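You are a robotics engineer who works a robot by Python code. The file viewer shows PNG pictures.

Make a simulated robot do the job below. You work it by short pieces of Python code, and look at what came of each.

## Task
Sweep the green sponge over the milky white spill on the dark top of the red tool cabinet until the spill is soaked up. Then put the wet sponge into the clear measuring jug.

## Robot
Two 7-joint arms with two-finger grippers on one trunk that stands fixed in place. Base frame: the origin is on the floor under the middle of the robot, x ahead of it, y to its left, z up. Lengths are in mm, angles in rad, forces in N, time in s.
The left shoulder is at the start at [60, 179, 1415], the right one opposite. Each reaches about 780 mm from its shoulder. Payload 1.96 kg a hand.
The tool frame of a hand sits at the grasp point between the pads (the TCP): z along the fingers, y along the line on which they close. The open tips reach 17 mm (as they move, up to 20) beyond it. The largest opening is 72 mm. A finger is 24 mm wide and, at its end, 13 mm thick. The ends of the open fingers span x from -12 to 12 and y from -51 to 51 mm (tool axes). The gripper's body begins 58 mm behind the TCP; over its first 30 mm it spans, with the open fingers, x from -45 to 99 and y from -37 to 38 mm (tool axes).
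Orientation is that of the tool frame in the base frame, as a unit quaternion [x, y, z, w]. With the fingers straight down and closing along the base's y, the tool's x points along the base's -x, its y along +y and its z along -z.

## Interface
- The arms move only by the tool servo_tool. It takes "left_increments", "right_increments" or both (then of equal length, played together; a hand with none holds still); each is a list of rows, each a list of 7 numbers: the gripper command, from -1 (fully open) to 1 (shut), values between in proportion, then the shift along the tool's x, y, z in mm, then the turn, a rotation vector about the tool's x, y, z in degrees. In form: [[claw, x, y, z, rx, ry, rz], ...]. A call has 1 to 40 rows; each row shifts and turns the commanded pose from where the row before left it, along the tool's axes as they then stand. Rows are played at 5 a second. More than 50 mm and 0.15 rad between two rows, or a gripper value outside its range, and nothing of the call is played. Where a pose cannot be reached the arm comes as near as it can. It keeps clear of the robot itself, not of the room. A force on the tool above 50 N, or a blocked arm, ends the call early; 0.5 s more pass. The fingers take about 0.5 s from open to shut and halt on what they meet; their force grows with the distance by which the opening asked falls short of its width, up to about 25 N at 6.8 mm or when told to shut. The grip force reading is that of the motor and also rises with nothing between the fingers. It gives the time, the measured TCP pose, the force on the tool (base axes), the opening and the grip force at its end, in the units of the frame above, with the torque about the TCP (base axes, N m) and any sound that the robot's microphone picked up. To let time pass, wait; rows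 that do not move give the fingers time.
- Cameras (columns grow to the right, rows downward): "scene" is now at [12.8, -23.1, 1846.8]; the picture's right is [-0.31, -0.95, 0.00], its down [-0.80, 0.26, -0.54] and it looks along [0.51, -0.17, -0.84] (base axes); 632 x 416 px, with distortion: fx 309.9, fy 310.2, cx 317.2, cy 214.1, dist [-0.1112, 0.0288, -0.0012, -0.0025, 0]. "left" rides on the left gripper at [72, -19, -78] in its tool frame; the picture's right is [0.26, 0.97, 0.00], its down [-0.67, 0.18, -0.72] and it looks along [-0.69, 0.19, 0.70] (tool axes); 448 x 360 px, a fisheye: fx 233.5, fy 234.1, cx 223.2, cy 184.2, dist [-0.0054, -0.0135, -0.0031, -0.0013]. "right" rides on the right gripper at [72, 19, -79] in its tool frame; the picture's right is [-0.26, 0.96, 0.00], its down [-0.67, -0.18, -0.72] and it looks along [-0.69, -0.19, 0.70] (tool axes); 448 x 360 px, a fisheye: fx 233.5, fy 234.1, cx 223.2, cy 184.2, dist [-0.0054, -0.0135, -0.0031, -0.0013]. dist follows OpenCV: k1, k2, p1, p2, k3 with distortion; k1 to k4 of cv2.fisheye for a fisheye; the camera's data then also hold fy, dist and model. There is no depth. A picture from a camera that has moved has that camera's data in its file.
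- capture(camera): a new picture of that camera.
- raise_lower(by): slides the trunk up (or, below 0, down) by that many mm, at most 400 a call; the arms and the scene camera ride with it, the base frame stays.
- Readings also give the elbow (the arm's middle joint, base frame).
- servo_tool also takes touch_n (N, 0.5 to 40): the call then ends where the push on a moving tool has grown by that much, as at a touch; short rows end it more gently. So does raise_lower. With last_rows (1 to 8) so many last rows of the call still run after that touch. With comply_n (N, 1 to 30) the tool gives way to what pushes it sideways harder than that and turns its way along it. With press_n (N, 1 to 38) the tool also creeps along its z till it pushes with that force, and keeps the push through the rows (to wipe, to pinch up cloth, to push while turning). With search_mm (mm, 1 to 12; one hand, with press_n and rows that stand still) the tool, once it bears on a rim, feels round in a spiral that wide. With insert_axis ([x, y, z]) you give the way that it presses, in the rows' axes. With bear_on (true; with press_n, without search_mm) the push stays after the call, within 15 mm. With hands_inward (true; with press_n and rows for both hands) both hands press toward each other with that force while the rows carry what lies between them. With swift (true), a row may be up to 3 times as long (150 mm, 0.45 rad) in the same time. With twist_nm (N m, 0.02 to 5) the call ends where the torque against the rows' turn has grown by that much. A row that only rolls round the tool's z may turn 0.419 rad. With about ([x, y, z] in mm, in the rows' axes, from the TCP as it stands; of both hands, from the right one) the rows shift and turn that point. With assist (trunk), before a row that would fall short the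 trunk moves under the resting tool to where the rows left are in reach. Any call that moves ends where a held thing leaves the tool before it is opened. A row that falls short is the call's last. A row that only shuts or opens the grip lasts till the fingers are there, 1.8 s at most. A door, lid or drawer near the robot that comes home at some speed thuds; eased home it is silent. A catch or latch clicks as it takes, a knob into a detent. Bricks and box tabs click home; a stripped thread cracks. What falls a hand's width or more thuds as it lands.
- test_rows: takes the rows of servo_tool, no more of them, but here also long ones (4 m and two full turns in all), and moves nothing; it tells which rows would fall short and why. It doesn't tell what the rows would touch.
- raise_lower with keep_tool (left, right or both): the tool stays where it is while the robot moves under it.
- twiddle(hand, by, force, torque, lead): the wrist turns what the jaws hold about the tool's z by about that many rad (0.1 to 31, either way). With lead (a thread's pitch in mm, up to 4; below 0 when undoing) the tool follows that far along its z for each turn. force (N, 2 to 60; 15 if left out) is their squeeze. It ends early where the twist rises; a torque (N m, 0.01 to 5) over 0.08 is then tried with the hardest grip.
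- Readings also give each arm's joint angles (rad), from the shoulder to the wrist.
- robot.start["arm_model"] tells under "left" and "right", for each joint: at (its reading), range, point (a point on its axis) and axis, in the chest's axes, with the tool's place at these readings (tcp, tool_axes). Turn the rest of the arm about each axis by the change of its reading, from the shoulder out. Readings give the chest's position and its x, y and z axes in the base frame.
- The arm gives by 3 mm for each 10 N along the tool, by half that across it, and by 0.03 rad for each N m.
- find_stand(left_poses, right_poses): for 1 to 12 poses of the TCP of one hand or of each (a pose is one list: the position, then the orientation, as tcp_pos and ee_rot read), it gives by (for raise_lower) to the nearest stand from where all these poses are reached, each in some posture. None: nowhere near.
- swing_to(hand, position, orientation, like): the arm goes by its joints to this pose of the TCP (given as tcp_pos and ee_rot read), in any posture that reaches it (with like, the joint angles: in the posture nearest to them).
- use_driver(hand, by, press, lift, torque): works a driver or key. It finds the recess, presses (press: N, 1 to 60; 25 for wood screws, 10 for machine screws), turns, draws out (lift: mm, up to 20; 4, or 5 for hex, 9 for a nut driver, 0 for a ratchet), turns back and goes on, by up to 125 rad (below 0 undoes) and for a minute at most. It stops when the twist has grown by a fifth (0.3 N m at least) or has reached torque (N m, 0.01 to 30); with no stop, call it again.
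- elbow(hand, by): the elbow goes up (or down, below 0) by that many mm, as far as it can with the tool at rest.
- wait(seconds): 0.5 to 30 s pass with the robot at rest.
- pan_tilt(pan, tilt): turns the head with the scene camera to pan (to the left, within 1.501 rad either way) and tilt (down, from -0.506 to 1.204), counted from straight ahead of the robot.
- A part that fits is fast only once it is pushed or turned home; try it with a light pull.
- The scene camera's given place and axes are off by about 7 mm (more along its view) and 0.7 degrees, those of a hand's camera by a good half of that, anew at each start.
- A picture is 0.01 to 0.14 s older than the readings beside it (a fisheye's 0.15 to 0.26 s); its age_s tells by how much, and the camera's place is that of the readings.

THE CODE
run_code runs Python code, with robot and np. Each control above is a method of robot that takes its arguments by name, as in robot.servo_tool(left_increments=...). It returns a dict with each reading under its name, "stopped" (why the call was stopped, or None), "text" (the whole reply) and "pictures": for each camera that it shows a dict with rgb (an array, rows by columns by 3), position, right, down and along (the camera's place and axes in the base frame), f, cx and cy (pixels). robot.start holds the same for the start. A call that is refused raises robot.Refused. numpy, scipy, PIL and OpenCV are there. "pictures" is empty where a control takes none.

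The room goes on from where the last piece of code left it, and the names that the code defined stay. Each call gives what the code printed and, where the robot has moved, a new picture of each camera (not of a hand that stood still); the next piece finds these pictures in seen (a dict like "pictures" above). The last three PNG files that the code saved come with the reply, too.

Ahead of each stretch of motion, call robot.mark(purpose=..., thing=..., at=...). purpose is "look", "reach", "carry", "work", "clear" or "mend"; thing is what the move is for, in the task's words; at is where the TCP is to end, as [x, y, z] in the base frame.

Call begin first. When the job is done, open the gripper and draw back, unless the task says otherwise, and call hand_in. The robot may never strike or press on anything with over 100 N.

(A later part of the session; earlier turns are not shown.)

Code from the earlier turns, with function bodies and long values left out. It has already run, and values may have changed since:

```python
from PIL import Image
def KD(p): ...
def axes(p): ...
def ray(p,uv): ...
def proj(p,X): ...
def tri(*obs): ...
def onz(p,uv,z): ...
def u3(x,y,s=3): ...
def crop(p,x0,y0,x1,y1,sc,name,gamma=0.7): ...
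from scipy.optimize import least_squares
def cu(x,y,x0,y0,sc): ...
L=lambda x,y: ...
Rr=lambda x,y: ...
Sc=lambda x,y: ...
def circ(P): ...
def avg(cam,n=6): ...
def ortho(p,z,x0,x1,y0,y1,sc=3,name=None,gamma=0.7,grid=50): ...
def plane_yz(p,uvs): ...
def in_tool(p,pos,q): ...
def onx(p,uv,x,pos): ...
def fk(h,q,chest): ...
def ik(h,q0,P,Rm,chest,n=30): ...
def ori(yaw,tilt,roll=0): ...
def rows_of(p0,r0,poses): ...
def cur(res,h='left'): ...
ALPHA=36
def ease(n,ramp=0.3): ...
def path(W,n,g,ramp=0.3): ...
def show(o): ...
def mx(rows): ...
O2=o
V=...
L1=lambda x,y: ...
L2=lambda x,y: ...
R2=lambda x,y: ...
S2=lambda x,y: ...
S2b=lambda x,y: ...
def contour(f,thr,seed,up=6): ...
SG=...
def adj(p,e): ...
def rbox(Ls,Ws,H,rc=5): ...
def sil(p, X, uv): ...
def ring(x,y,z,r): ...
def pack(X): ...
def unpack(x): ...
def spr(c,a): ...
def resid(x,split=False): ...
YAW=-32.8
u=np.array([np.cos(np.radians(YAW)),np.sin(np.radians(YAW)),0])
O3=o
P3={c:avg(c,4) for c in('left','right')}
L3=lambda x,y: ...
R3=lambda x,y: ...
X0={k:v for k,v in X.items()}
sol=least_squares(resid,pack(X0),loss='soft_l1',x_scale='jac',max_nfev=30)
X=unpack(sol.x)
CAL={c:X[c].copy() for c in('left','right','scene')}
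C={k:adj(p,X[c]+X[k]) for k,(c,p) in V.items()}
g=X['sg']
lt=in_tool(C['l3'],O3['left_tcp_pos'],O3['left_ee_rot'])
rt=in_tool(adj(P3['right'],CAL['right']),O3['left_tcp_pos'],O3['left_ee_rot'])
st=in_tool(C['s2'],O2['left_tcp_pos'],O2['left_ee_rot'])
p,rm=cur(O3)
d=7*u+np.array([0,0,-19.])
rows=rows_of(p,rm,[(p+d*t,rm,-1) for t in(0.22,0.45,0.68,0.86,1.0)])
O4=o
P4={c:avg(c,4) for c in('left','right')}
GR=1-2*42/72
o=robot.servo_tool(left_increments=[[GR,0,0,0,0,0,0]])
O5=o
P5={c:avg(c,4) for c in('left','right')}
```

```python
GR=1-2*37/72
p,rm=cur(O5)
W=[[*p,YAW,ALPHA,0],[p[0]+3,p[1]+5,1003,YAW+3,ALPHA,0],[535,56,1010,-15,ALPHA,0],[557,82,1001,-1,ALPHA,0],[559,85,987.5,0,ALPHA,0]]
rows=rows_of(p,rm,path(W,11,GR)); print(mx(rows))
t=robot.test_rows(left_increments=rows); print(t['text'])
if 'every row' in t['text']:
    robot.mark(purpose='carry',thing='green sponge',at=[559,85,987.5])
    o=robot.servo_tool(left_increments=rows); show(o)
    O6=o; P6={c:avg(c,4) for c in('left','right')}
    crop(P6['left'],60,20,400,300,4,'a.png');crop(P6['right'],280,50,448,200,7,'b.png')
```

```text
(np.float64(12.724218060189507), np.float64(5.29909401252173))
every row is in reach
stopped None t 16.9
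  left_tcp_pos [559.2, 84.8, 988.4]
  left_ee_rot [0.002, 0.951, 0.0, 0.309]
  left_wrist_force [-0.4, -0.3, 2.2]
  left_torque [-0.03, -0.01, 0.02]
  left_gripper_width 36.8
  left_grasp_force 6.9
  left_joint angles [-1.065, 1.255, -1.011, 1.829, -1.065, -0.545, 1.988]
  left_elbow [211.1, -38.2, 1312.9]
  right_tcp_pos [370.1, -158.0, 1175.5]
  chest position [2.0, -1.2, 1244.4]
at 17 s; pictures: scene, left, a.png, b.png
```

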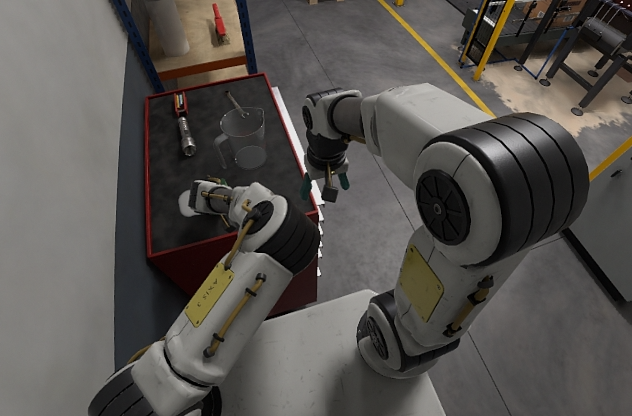

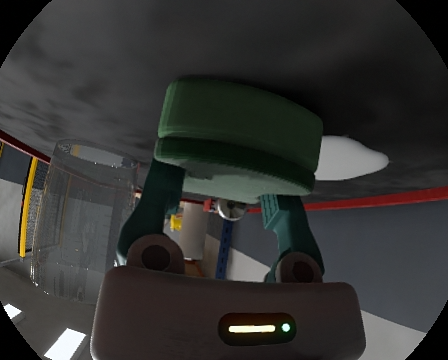

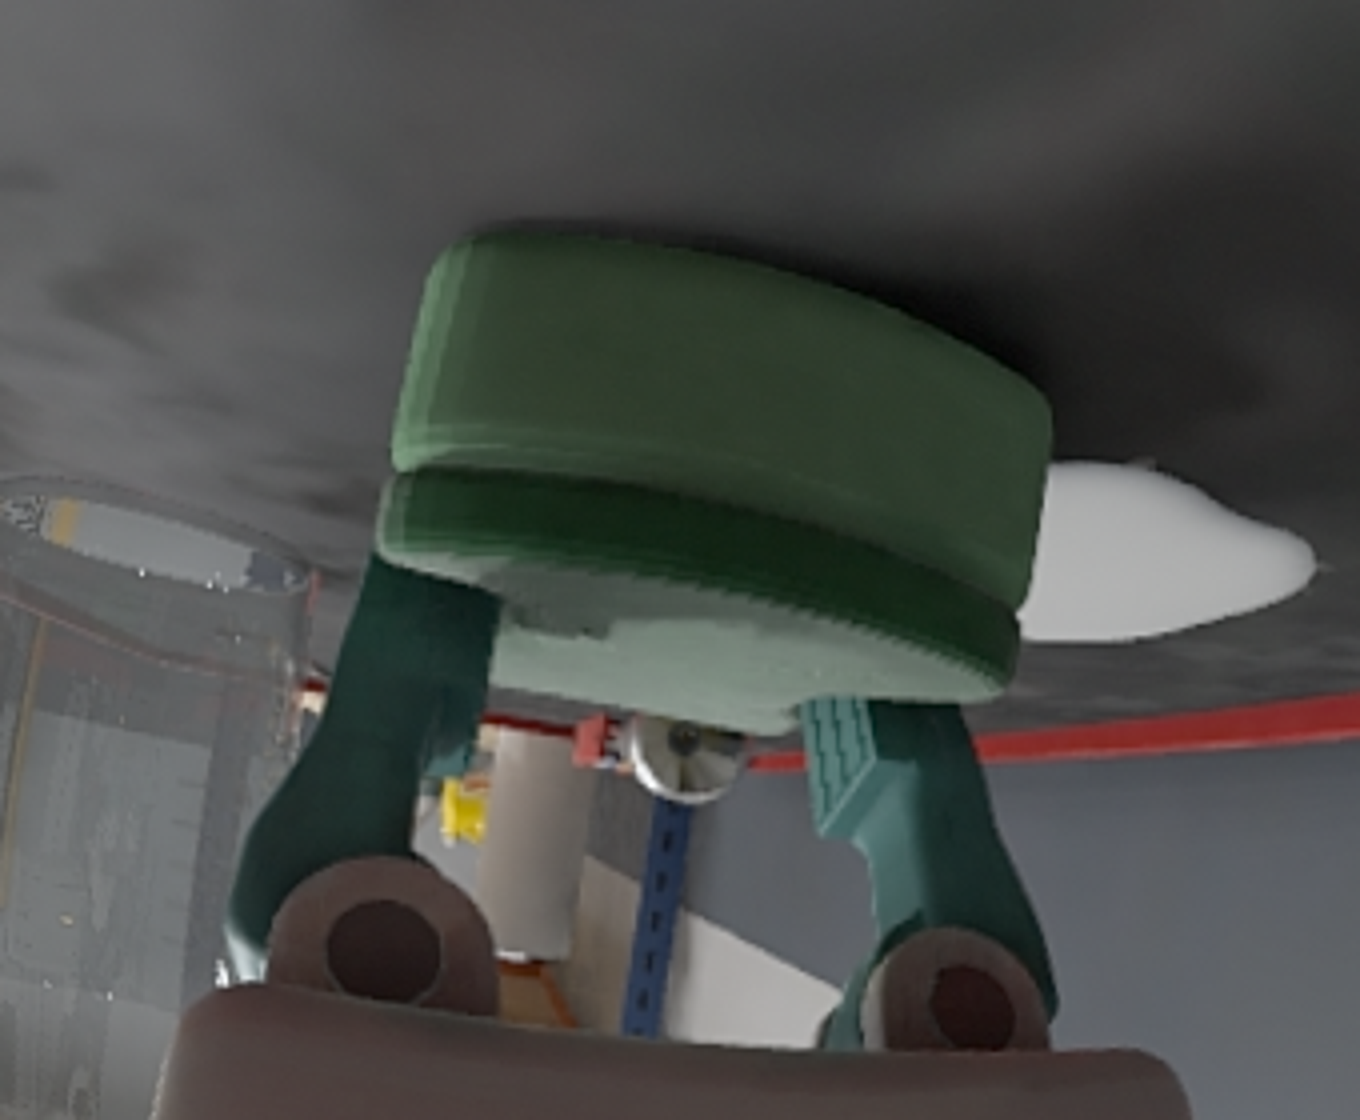

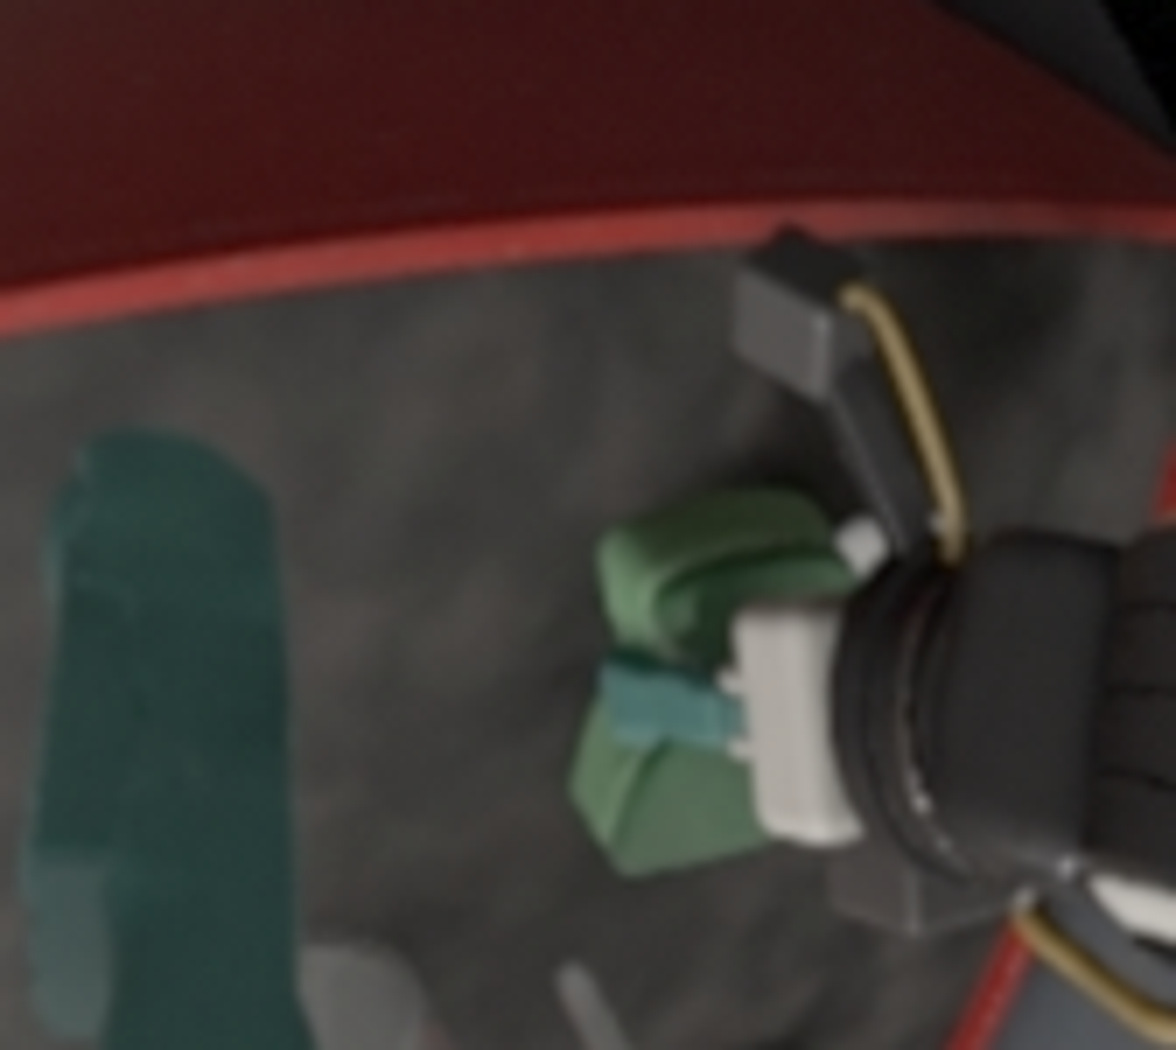

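```python
p,rm=cur(O6)
W=[[*p,0,ALPHA,0],[559,95,986,0,ALPHA,0],[559,180,986,0,ALPHA,0],[563,199,986,0,ALPHA,0],[574,206,986,0,ALPHA,0]]
rows=rows_of(p,rm,path(W,18,GR,0.15)); print(mx(rows))
t=robot.test_rows(left_increments=rows); print(t['text'])
if 'every row' in t['text']:
    robot.mark(purpose='work',thing='milky white spill',at=[574,206,986])
    o=robot.servo_tool(left_increments=rows); show(o)
    O7=o; P7={c:avg(c,4) for c in('left','right','scene')}
    crop(P7['left'],0,20,448,300,3,'a.png');crop(P7['right'],280,50,448,200,7,'b.png');crop(P7['scene'],135,130,285,270,7,'c.png')
```

```text
(np.float64(8.855691263717441), np.float64(0.2291963839805103))
every row is in reach
stopped None t 20.9
  left_tcp_pos [573.6, 207.8, 985.1]
  left_ee_rot [-0.003, 0.951, 0.0, 0.309]
  left_wrist_force [-1.6, -1.6, 4.4]
  left_torque [-0.03, 0.02, -0.02]
  left_gripper_width 36.8
  left_grasp_force 6.9
  left_joint angles [-0.798, 1.354, -1.091, 1.81, -0.963, -0.789, 1.77]
  left_elbow [267.2, 7.5, 1286.5]
  right_tcp_pos [370.0, -157.8, 1175.6]
  chest position [0.9, -0.9, 1244.4]
at 21 s; pictures: scene, left, a.png, b.png, c.png
```

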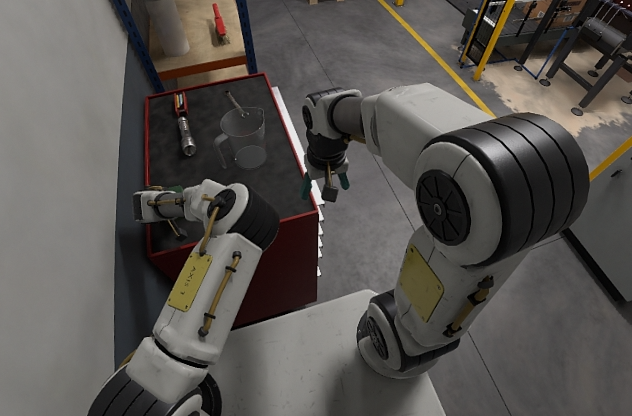

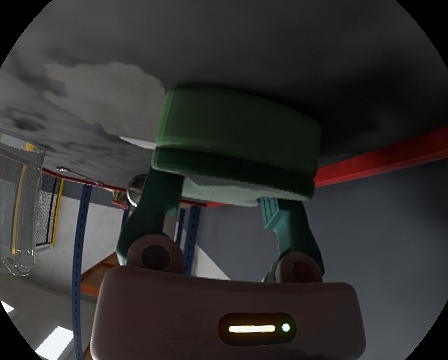

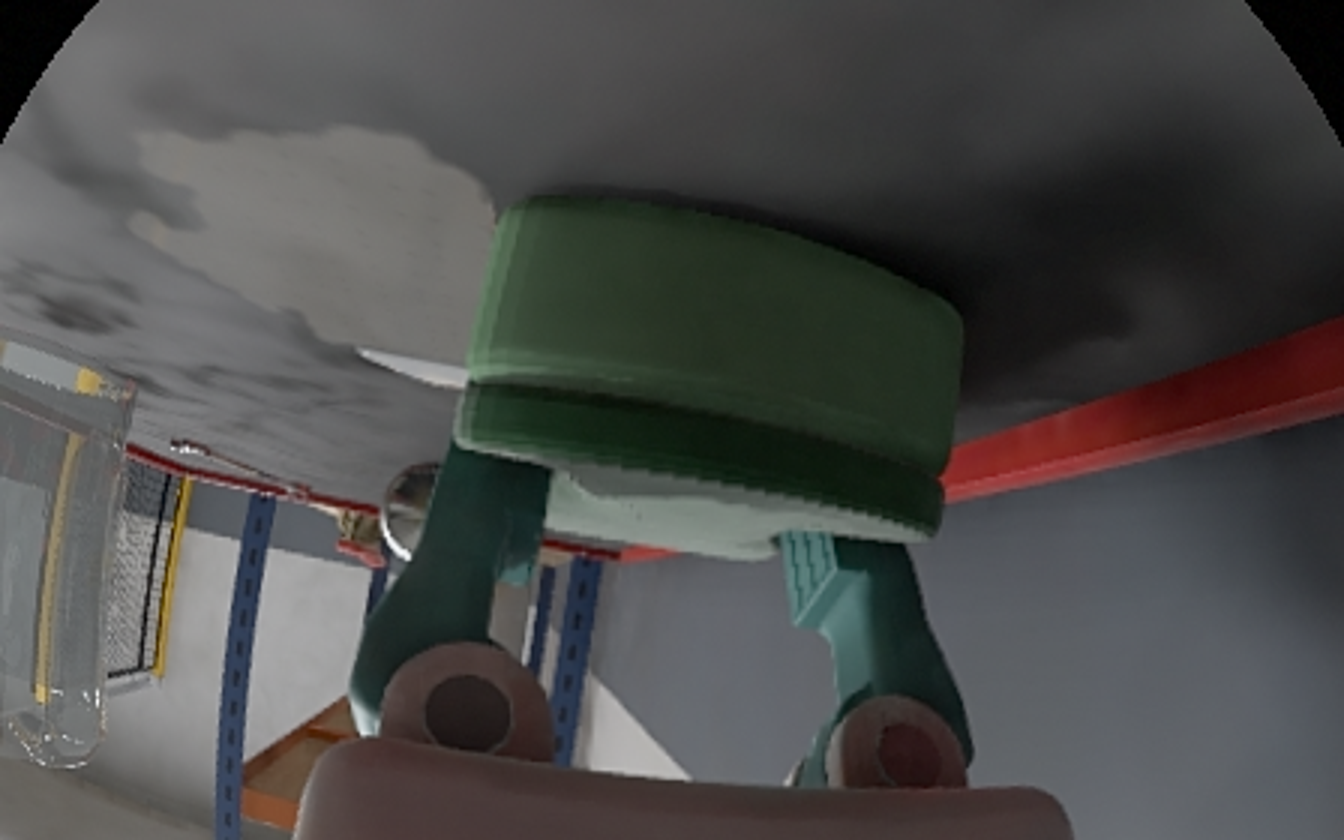

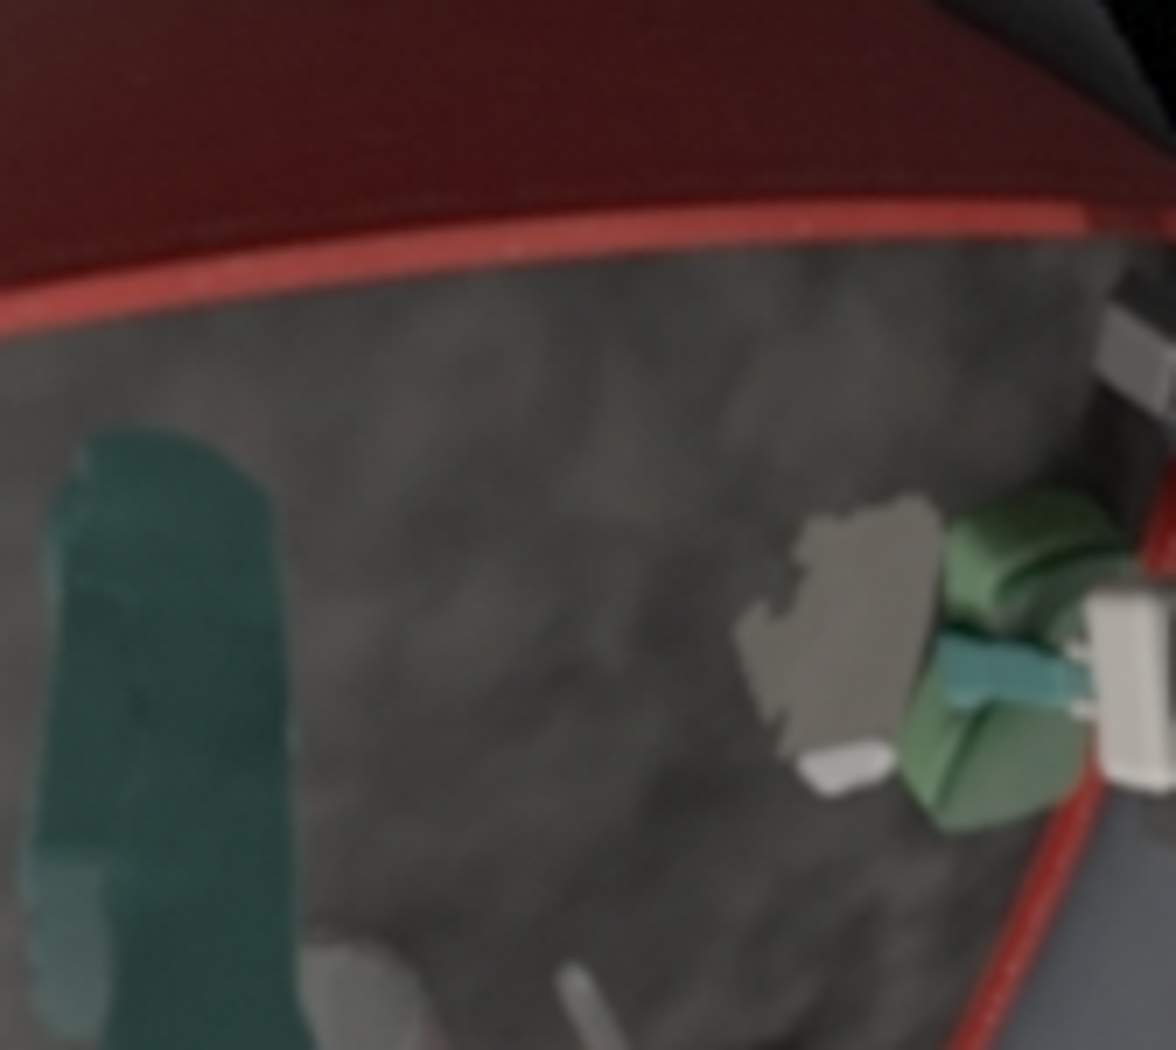

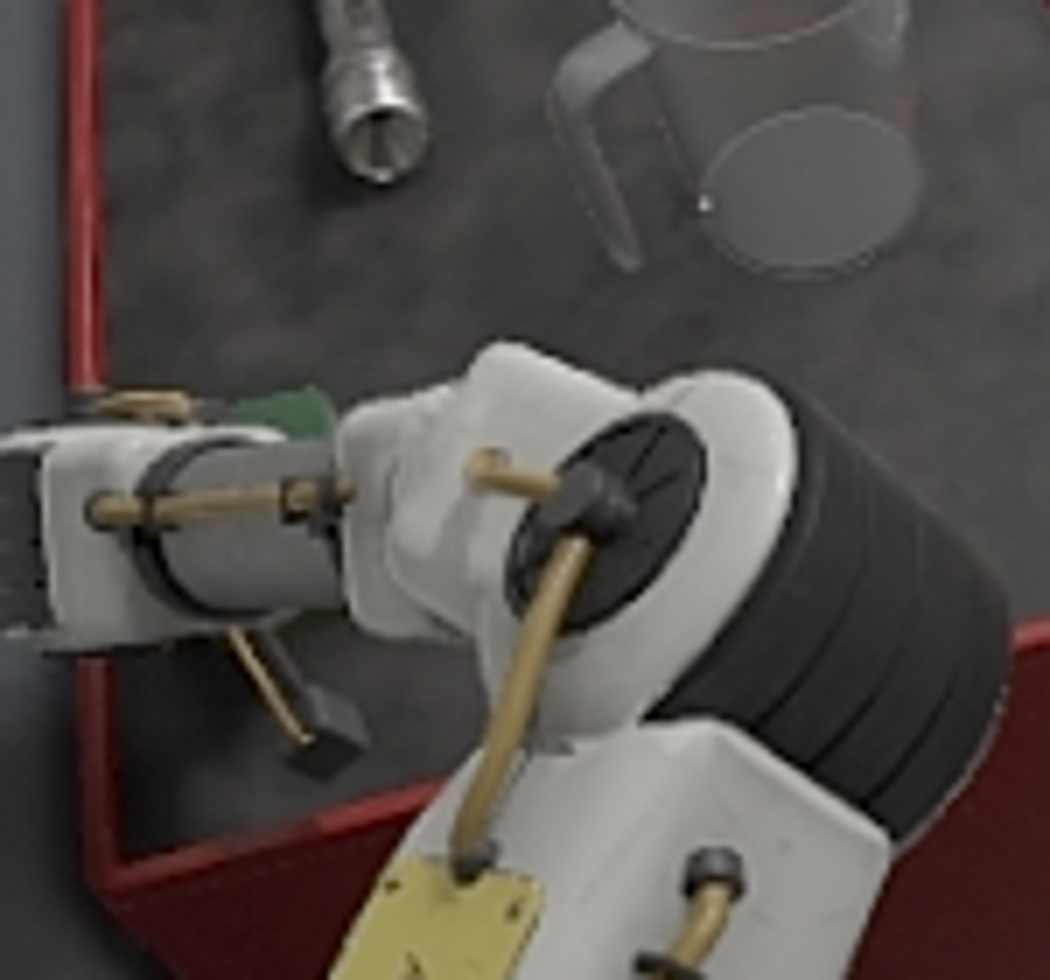

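```python
p,rm=cur(O7)
W=[[*p,0,ALPHA,0],[583,200,985.3,0,ALPHA,0],[585,182,985.3,0,ALPHA,0],[585,125,985.3,0,ALPHA,0],[579,98,985.3,0,ALPHA,0],[565,84,985.3,0,ALPHA,0]]
rows=rows_of(p,rm,path(W,20,GR,0.15)); print(mx(rows))
robot.mark(purpose='work',thing='milky white spill',at=W[-1][:3])
o=robot.servo_tool(left_increments=rows); show(o)
O8=o; P8={c:avg(c,4) for c in('left','right','scene')}
crop(P8['left'],0,20,448,300,3,'a.png');ortho(adj(P7['right'],CAL['right']),956,490,690,50,290,4,'b.png');ortho(adj(P8['scene'],CAL['scene']),956,490,690,50,290,4,'c.png');
```

```text
(np.float64(8.311504435389539), np.float64(0.3437939624507883))
stopped None t 25.1
  left_tcp_pos [565.4, 83.7, 986.5]
  left_ee_rot [-0.001, 0.951, 0.0, 0.31]
  left_wrist_force [1.3, 0.3, 1.9]
  left_torque [-0.02, 0.01, 0.0]
  left_gripper_width 36.8
  left_grasp_force 6.6
  left_joint angles [-1.065, 1.281, -1.03, 1.803, -1.087, -0.557, 2.035]
  left_elbow [217.4, -40.2, 1304.6]
  right_tcp_pos [370.2, -157.8, 1175.6]
  chest position [0.0, -0.5, 1243.7]
at 25 s; pictures: scene, left, a.png, b.png, c.png
```

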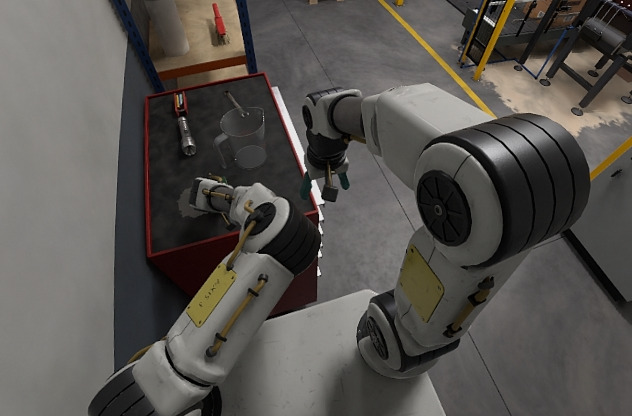

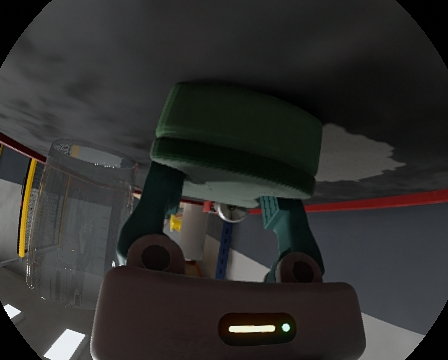

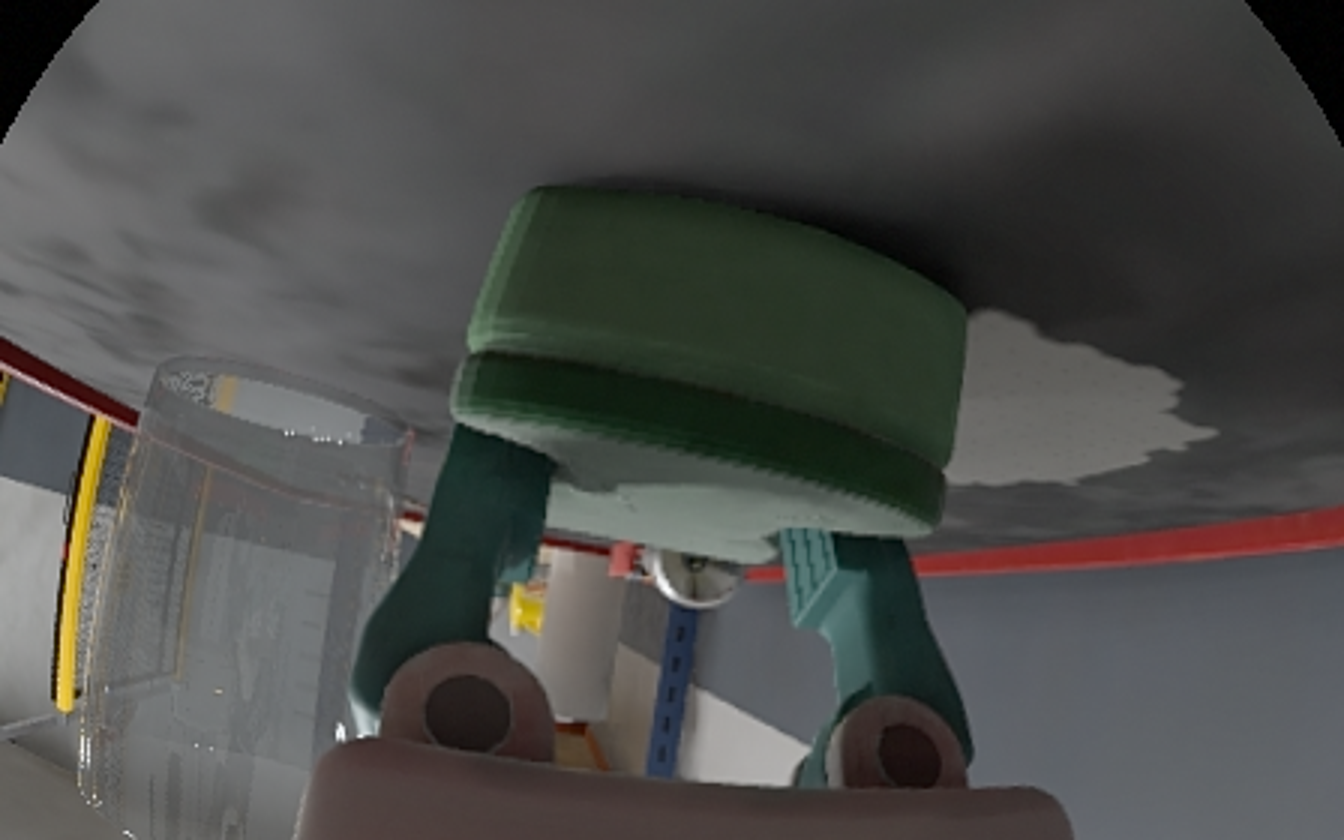

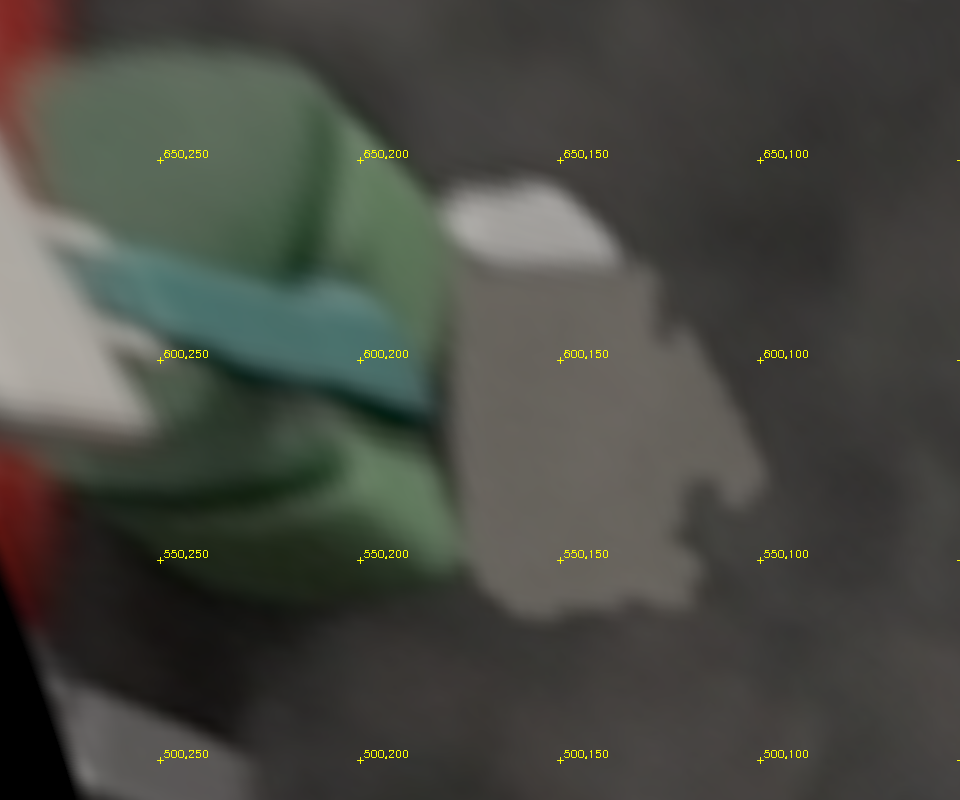

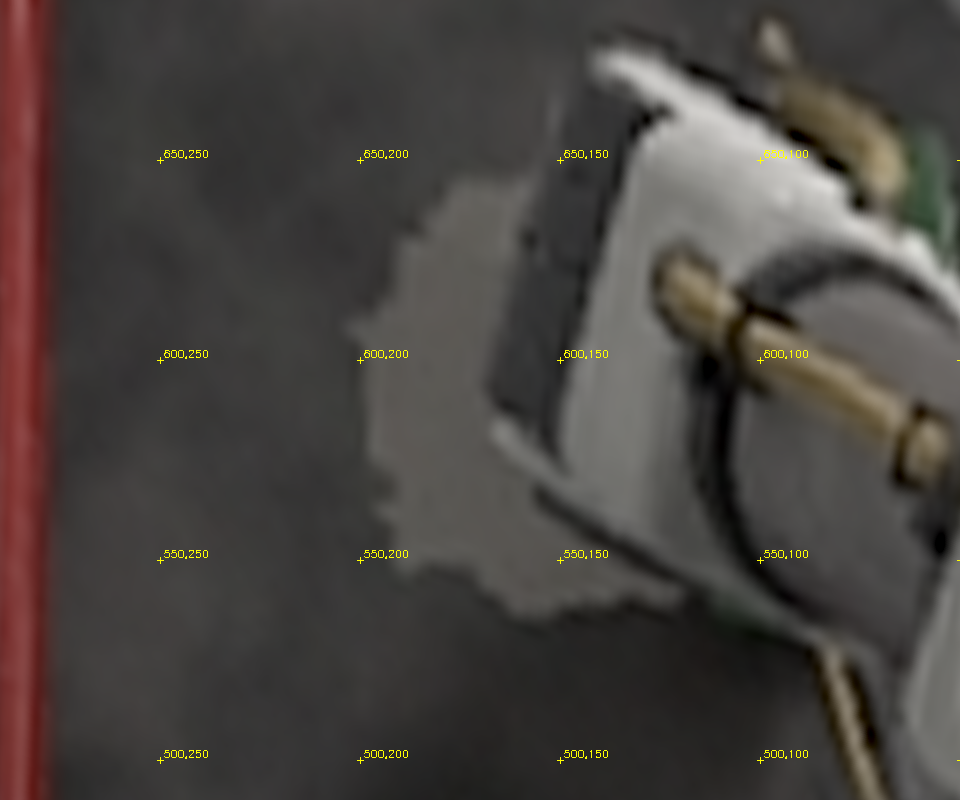

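```python
def stretch(a,lo,hi): return np.clip((a.astype(float)-lo)/(hi-lo)*255,0,255).astype(np.uint8)
A=ortho(adj(P8['scene'],CAL['scene']),956,510,670,80,230,4,gamma=1);B=ortho(adj(P8['left'],CAL['left']),956,510,670,80,230,4,gamma=1)
C1=ortho(adj(P7['right'],CAL['right']),956,510,670,80,230,4,gamma=1);D=ortho(adj(P7['left'],CAL['left']),956,510,670,80,230,4,gamma=1)
Image.fromarray(stretch(np.vstack([np.hstack([A,B]),np.hstack([C1,D])]),20,95)).save('a.png')
```

```text
at 25 s; pictures: a.png
```

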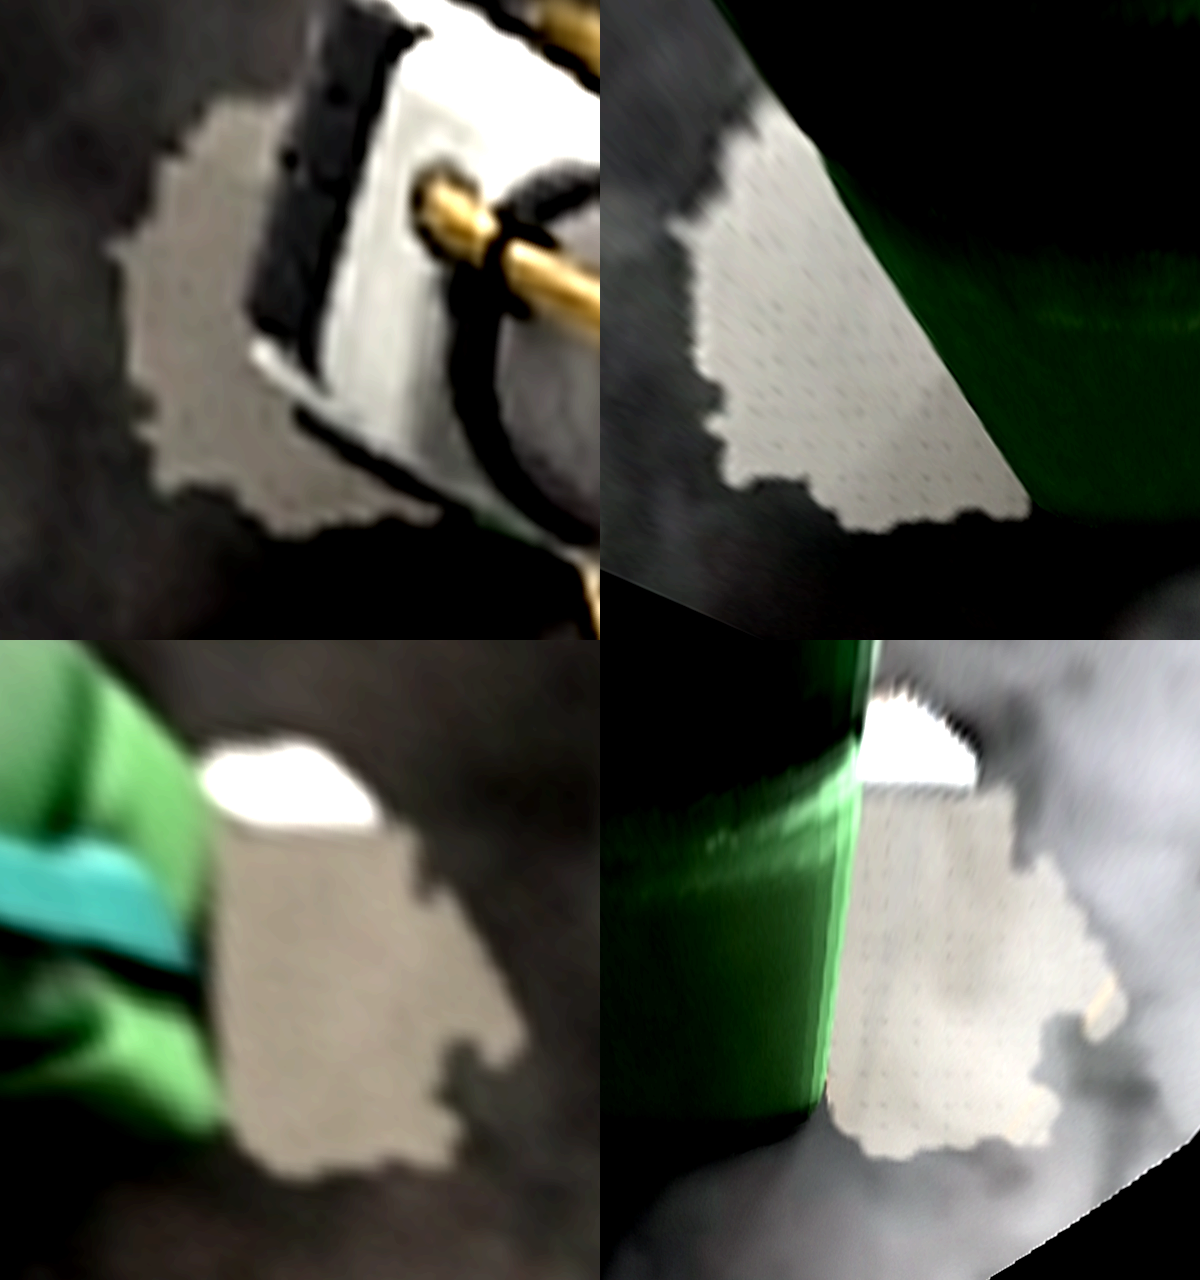

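```python
p,rm=cur(O8)
Z=983.7
W=[[*p,0,ALPHA,0],[561,93,Z,0,ALPHA,0],[559,110,Z,0,ALPHA,0],[559,180,Z,0,ALPHA,0],[563,199,Z,0,ALPHA,0],[574,206,Z,0,ALPHA,0]]
rows=rows_of(p,rm,path(W,22,GR,0.15)); print(mx(rows))
robot.mark(purpose='work',thing='milky white spill',at=W[-1][:3])
o=robot.servo_tool(left_increments=rows); show(o)
O9=o; P9={c:avg(c,4) for c in('left','right')}
A=ortho(adj(P9['right'],CAL['right']),956,510,670,80,230,4,gamma=1);B=ortho(adj(P9['left'],CAL['left']),956,510,670,80,230,4,gamma=1)
Image.fromarray(stretch(np.vstack([np.hstack([A,B]),np.hstack([C1,D])]),20,95)).save('a.png');crop(P9['right'],280,50,448,200,7,'b.png')
```

```text
(np.float64(7.381387462171727), np.float64(0.15820405010898483))
stopped None t 29.9
  left_tcp_pos [571.5, 203.9, 984.6]
  left_ee_rot [0.001, 0.951, 0.0, 0.31]
  left_wrist_force [-2.6, -0.8, 4.2]
  left_torque [-0.09, 0.05, -0.05]
  left_gripper_width 36.8
  left_grasp_force 6.3
  left_joint angles [-0.81, 1.37, -1.096, 1.81, -0.951, -0.796, 1.768]
  left_elbow [267.9, 4.6, 1284.5]
  right_tcp_pos [370.0, -157.8, 1175.6]
  chest position [0.2, -1.1, 1245.3]
at 30 s; pictures: scene, left, a.png, b.png
```

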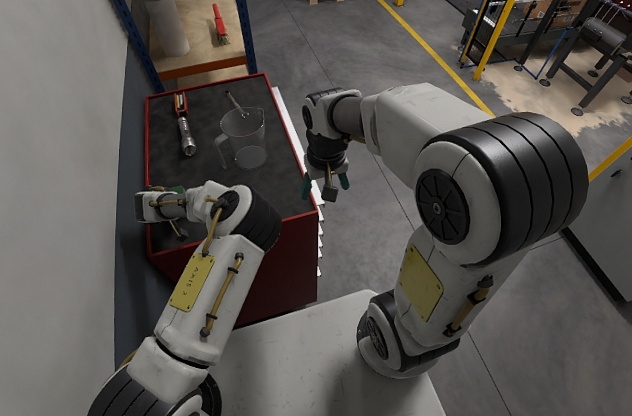

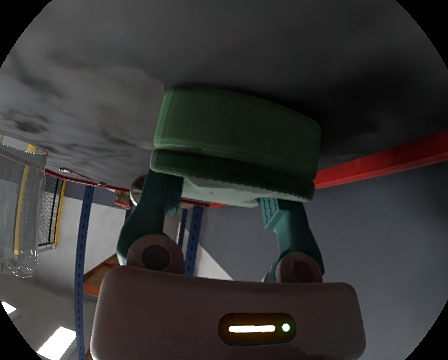

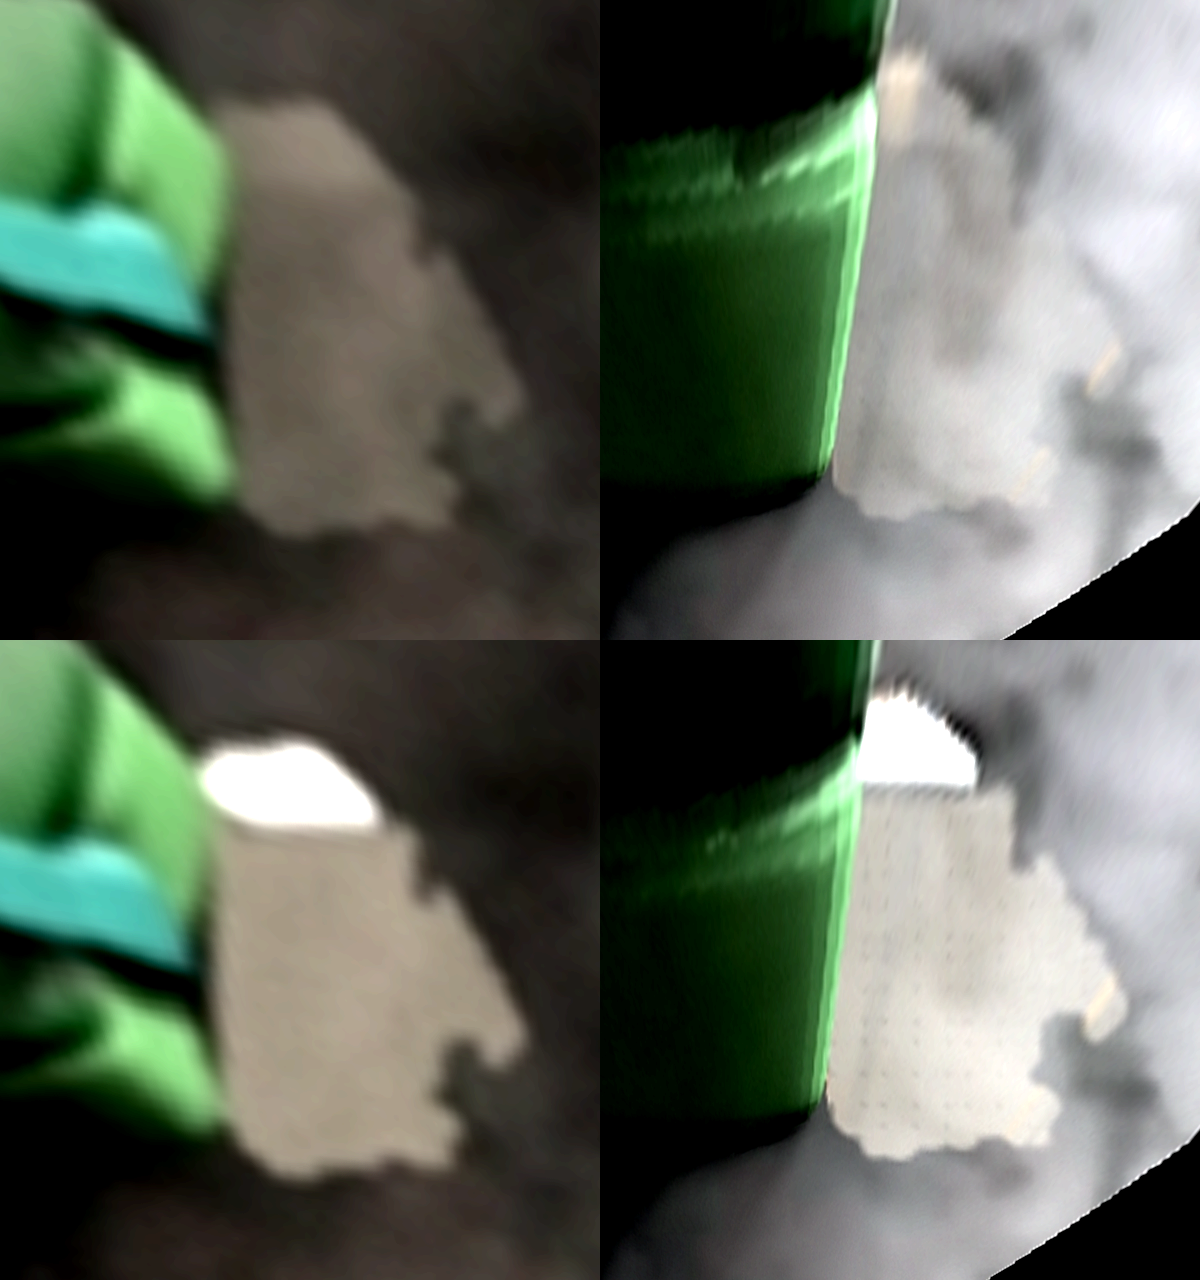

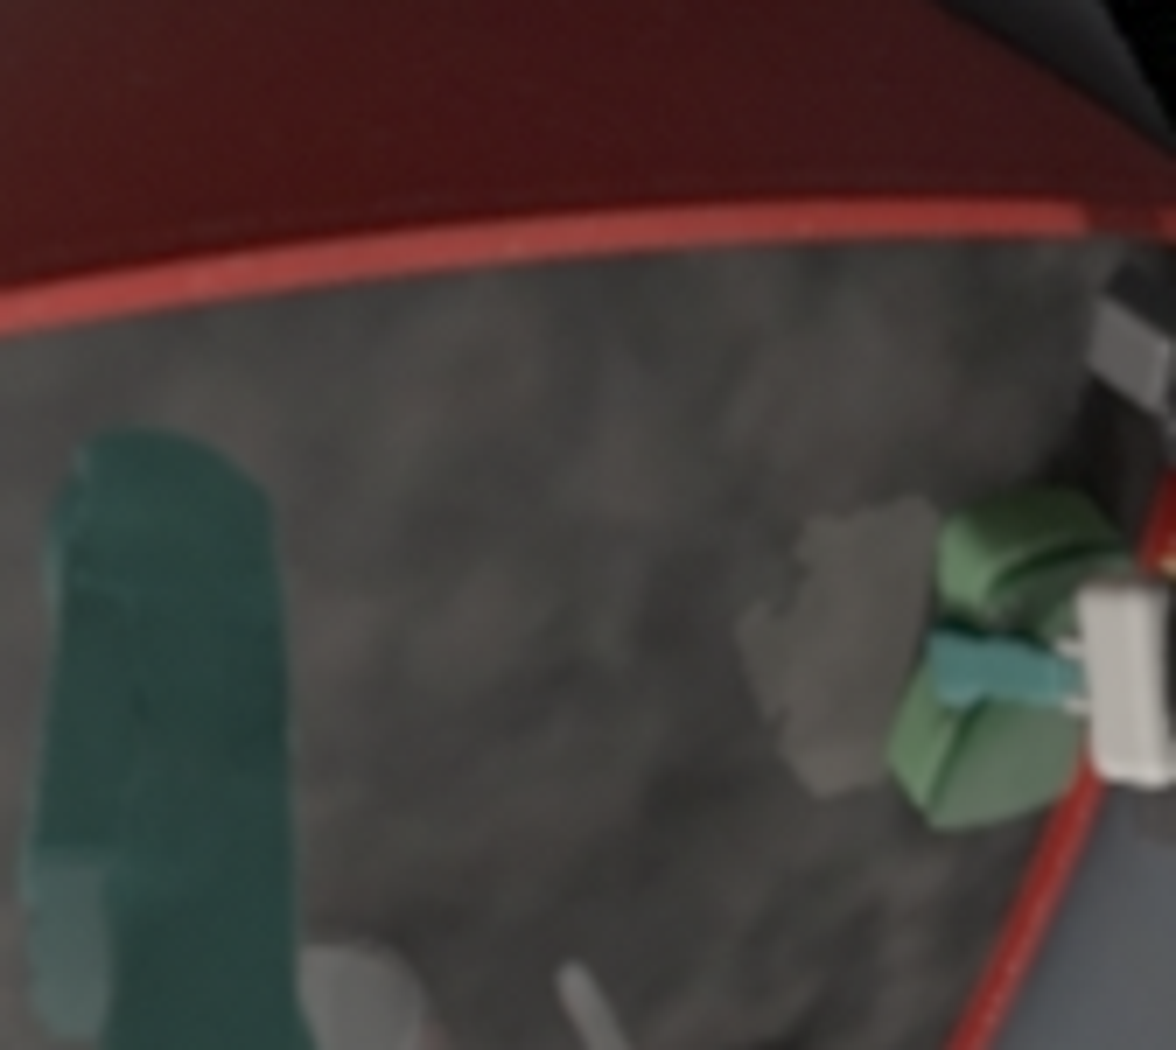

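```python
print(O9['text'])
p,rm=cur(O9)
for sg in(1,-1):
    W=[[*p,0,ALPHA,0],[585,125,984,0,ALPHA,0],[570,95,1050,-3,ALPHA,0],[560,70,1150,-10,ALPHA,sg*80],[620,15,1205,-15,38,sg*150],[692,-33,1195,-18,40,sg*180],[698,-34,1080,-18,40,sg*180]]
    PP=path(W,40,GR,0.1); rows=rows_of(p,rm,PP); print(sg,mx(rows),robot.test_rows(left_increments=rows)['text'])
    q=np.array(O9['left_joint angles'])
    for i,(P,Rm,_) in enumerate(PP):
        q,e=ik('left',q,P,Rm,O9['chest position'])
        if i%4==3: print(P,q.round(2).tolist(),round(e,1),fk('left',q,O9['chest position'])[2][3])
```

```text
time: 29.9
left_tcp_pos: [571.5, 203.9, 984.6]
left_ee_rot: [0.001, 0.951, 0.0, 0.31]
left_wrist_force: [-2.6, -0.8, 4.2]
left_torque: [-0.09, 0.05, -0.05]
left_gripper_width: 36.8
left_grasp_force: 6.3
left_joint angles: [-0.81, 1.37, -1.096, 1.81, -0.951, -0.796, 1.768]
left_elbow: [267.9, 4.6, 1284.5]
right_tcp_pos: [370.0, -157.8, 1175.6]
right_ee_rot: [0.0, 1.0, 0.001, 0.001]
right_wrist_force: [1.0, -0.3, 0.7]
right_torque: [0.01, -0.01, 0.02]
right_gripper_width: 71.9
right_grasp_force: 0.2
right_joint angles: [-0.035, -0.003, 0.033, 2.185, 0.0, 0.96, 0.068]
right_elbow: [91.3, -175.8, 1517.8]
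left joints allow a turn about the tool's z of: [1.92, -5.585]
trunk travel left (down, up): [-790.0, 200.0]
chest position: [0.2, -1.1, 1245.3]
chest axes: [[1.0, 0.0001, -0.0007], [-0.0001, 1.0, 0.0006], [0.0007, -0.0006, 1.0]]
head pan, tilt: [-0.312, 1.002]
1 (np.float64(33.24015694637767), np.float64(9.569461815403631)) every row is in reach
[584.4 137.  984. ] [-0.92, 1.35, -1.06, 1.73, -1.06, -0.65, 1.96] 0.0 [ 244.9  -15.5 1289.4]
[ 568.6   91.8 1061.1] [-1.09, 1.16, -1.18, 1.84, -1.3, -0.68, 2.08] 0.0 [ 202.5  -31.9 1342.2]
[ 563.3   82.3 1103.3] [-1.17, 1.11, -1.29, 1.87, -1.4, -0.76, 1.77] 0.0 [ 185.4  -35.3 1357.6]
[ 560.6   76.5 1132.1] [-1.21, 1.1, -1.38, 1.87, -1.46, -0.84, 1.17] 0.0 [ 175.8  -37.8 1363.2]
[ 561.2   65.9 1158.2] [-1.24, 1.08, -1.44, 1.84, -1.51, -0.9, 0.67] 0.0 [ 169.2  -38.5 1368.2]
[ 579.4   47.2 1186.4] [-1.21, 1.08, -1.47, 1.72, -1.57, -0.94, 0.26] 0.0 [ 175.1  -34.8 1369.3]
[ 610.9   22.3 1204. ] [-1.12, 1.11, -1.45, 1.52, -1.61, -0.97, -0.11] 0.0 [ 194.5  -27.  1362.2]
[ 666.7  -17.7 1201.6] [-0.93, 1.22, -1.39, 1.13, -1.61, -0.97, -0.44] 0.0 [ 238.9   -5.7 1334.2]
[ 696.   -33.7 1161.1] [-0.8, 1.33, -1.34, 0.91, -1.58, -0.91, -0.51] 0.0 [ 266.3   11.6 1302.4]
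[ 698.  -34. 1080.] [-0.79, 1.45, -1.26, 0.92, -1.49, -0.78, -0.58] 0.0 [ 271.2    9.6 1267.5]
-1 (np.float64(33.24015694637767), np.float64(8.719483099936587)) every row is in reach
[584.4 137.  984. ] [-0.92, 1.35, -1.06, 1.73, -1.06, -0.65, 1.96] 0.0 [ 244.9  -15.5 1289.4]
[ 568.6   91.8 1061.1] [-1.09, 1.15, -1.18, 1.84, -1.3, -0.68, 2.11] 0.0 [ 202.7  -31.5 1343. ]
[ 563.3   82.3 1103.3] [-1.14, 1.05, -1.24, 1.87, -1.45, -0.7, 2.51] 0.0 [ 186.9  -26.5 1371.5]
[ 560.6   76.5 1132.1] [-1.07, 0.77, -1.08, 1.91, -1.57, -0.53, 3.0] 10.9 [ 180.6   16.8 1427.9]
[ 561.2   65.9 1158.2] [0.19, 0.45, 0.49, 1.84, -0.71, 0.33, 2.16] 0.0 [ 204.4  188.7 1475. ]
[ 579.4   47.2 1186.4] [0.12, 0.46, 0.46, 1.72, -0.55, 0.4, 2.48] 0.0 [ 207.4  180.2 1473.4]
[ 610.9   22.3 1204. ] [0.0, 0.55, 0.38, 1.52, -0.44, 0.48, 2.84] 0.0 [ 226.1  165.1 1459.6]
[ 666.7  -17.7 1201.6] [-0.33, 0.77, -0.03, 1.13, 0.02, 0.55, 3.0] 0.0 [ 259.5  109.5 1415.8]
[ 696.   -33.7 1161.1] [-0.44, 0.99, -0.26, 0.91, 0.33, 0.57, 2.99] 0.0 [ 282.2   81.1 1366.7]
[ 698.  -34. 1080.] [-0.42, 1.13, -0.22, 0.92, 0.35, 0.42, 2.96] 0.0 [ 296.7   78.3 1331.5]
at 30 s; pictures: scene
```

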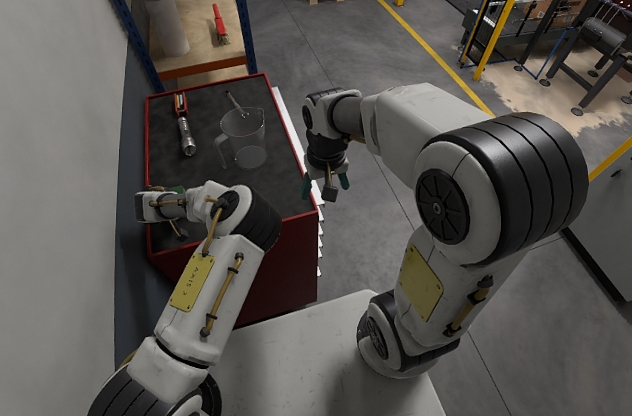

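```python
for sg in(1,-1): print(sg,robot.test_rows(left_increments=[[GR,0,0,0,0,0,sg*15]]*17)['text'])
p,rm=cur(O9)
W=[[*p,0,ALPHA,0],[584,199,984,0,ALPHA,0],[588,182,984,0,ALPHA,0],[588,135,984,0,ALPHA,0],[585,115,985,0,ALPHA,0]]
PP=path(W,16,GR,0.12)
PP+=[(np.array(q,float),ori(0,ALPHA),GR) for q in[(582,108,990),(578,102,1000),(574,97,1014),(570,93,1030),(568,91,1042),(567,90,1048)]]
rows=rows_of(p,rm,PP); print(mx(rows))
robot.mark(purpose='work',thing='milky white spill',at=[567,90,1048])
o=robot.servo_tool(left_increments=rows); show(o)
O10=o; P10={c:avg(c,4) for c in('left','right','scene')}
A=[ortho(adj(P10[c],CAL[c]),956,490,690,50,250,3,gamma=1) for c in('left','scene','right')]
Image.fromarray(stretch(np.hstack(A),15,95)).save('a.png');crop(P10['left'],0,0,448,300,3,'b.png');crop(P10['right'],280,70,448,250,6,'c.png')
```

```text
1 every row is in reach
-1 every row is in reach
(np.float64(16.970562748477136), np.float64(0.15820405010898483))
stopped None t 34.8
  left_tcp_pos [568.6, 90.9, 1046.0]
  left_ee_rot [0.003, 0.951, 0.001, 0.31]
  left_wrist_force [-0.2, 0.1, -0.4]
  left_torque [-0.03, 0.01, 0.0]
  left_gripper_width 36.8
  left_grasp_force 6.4
  left_joint angles [-1.108, 1.173, -1.148, 1.85, -1.286, -0.616, 2.15]
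  left_elbow [199.8, -32.2, 1334.8]
  right_tcp_pos [370.1, -157.7, 1175.7]
  chest position [2.1, -1.1, 1244.5]
at 35 s; pictures: scene, left, a.png, b.png, c.png
```

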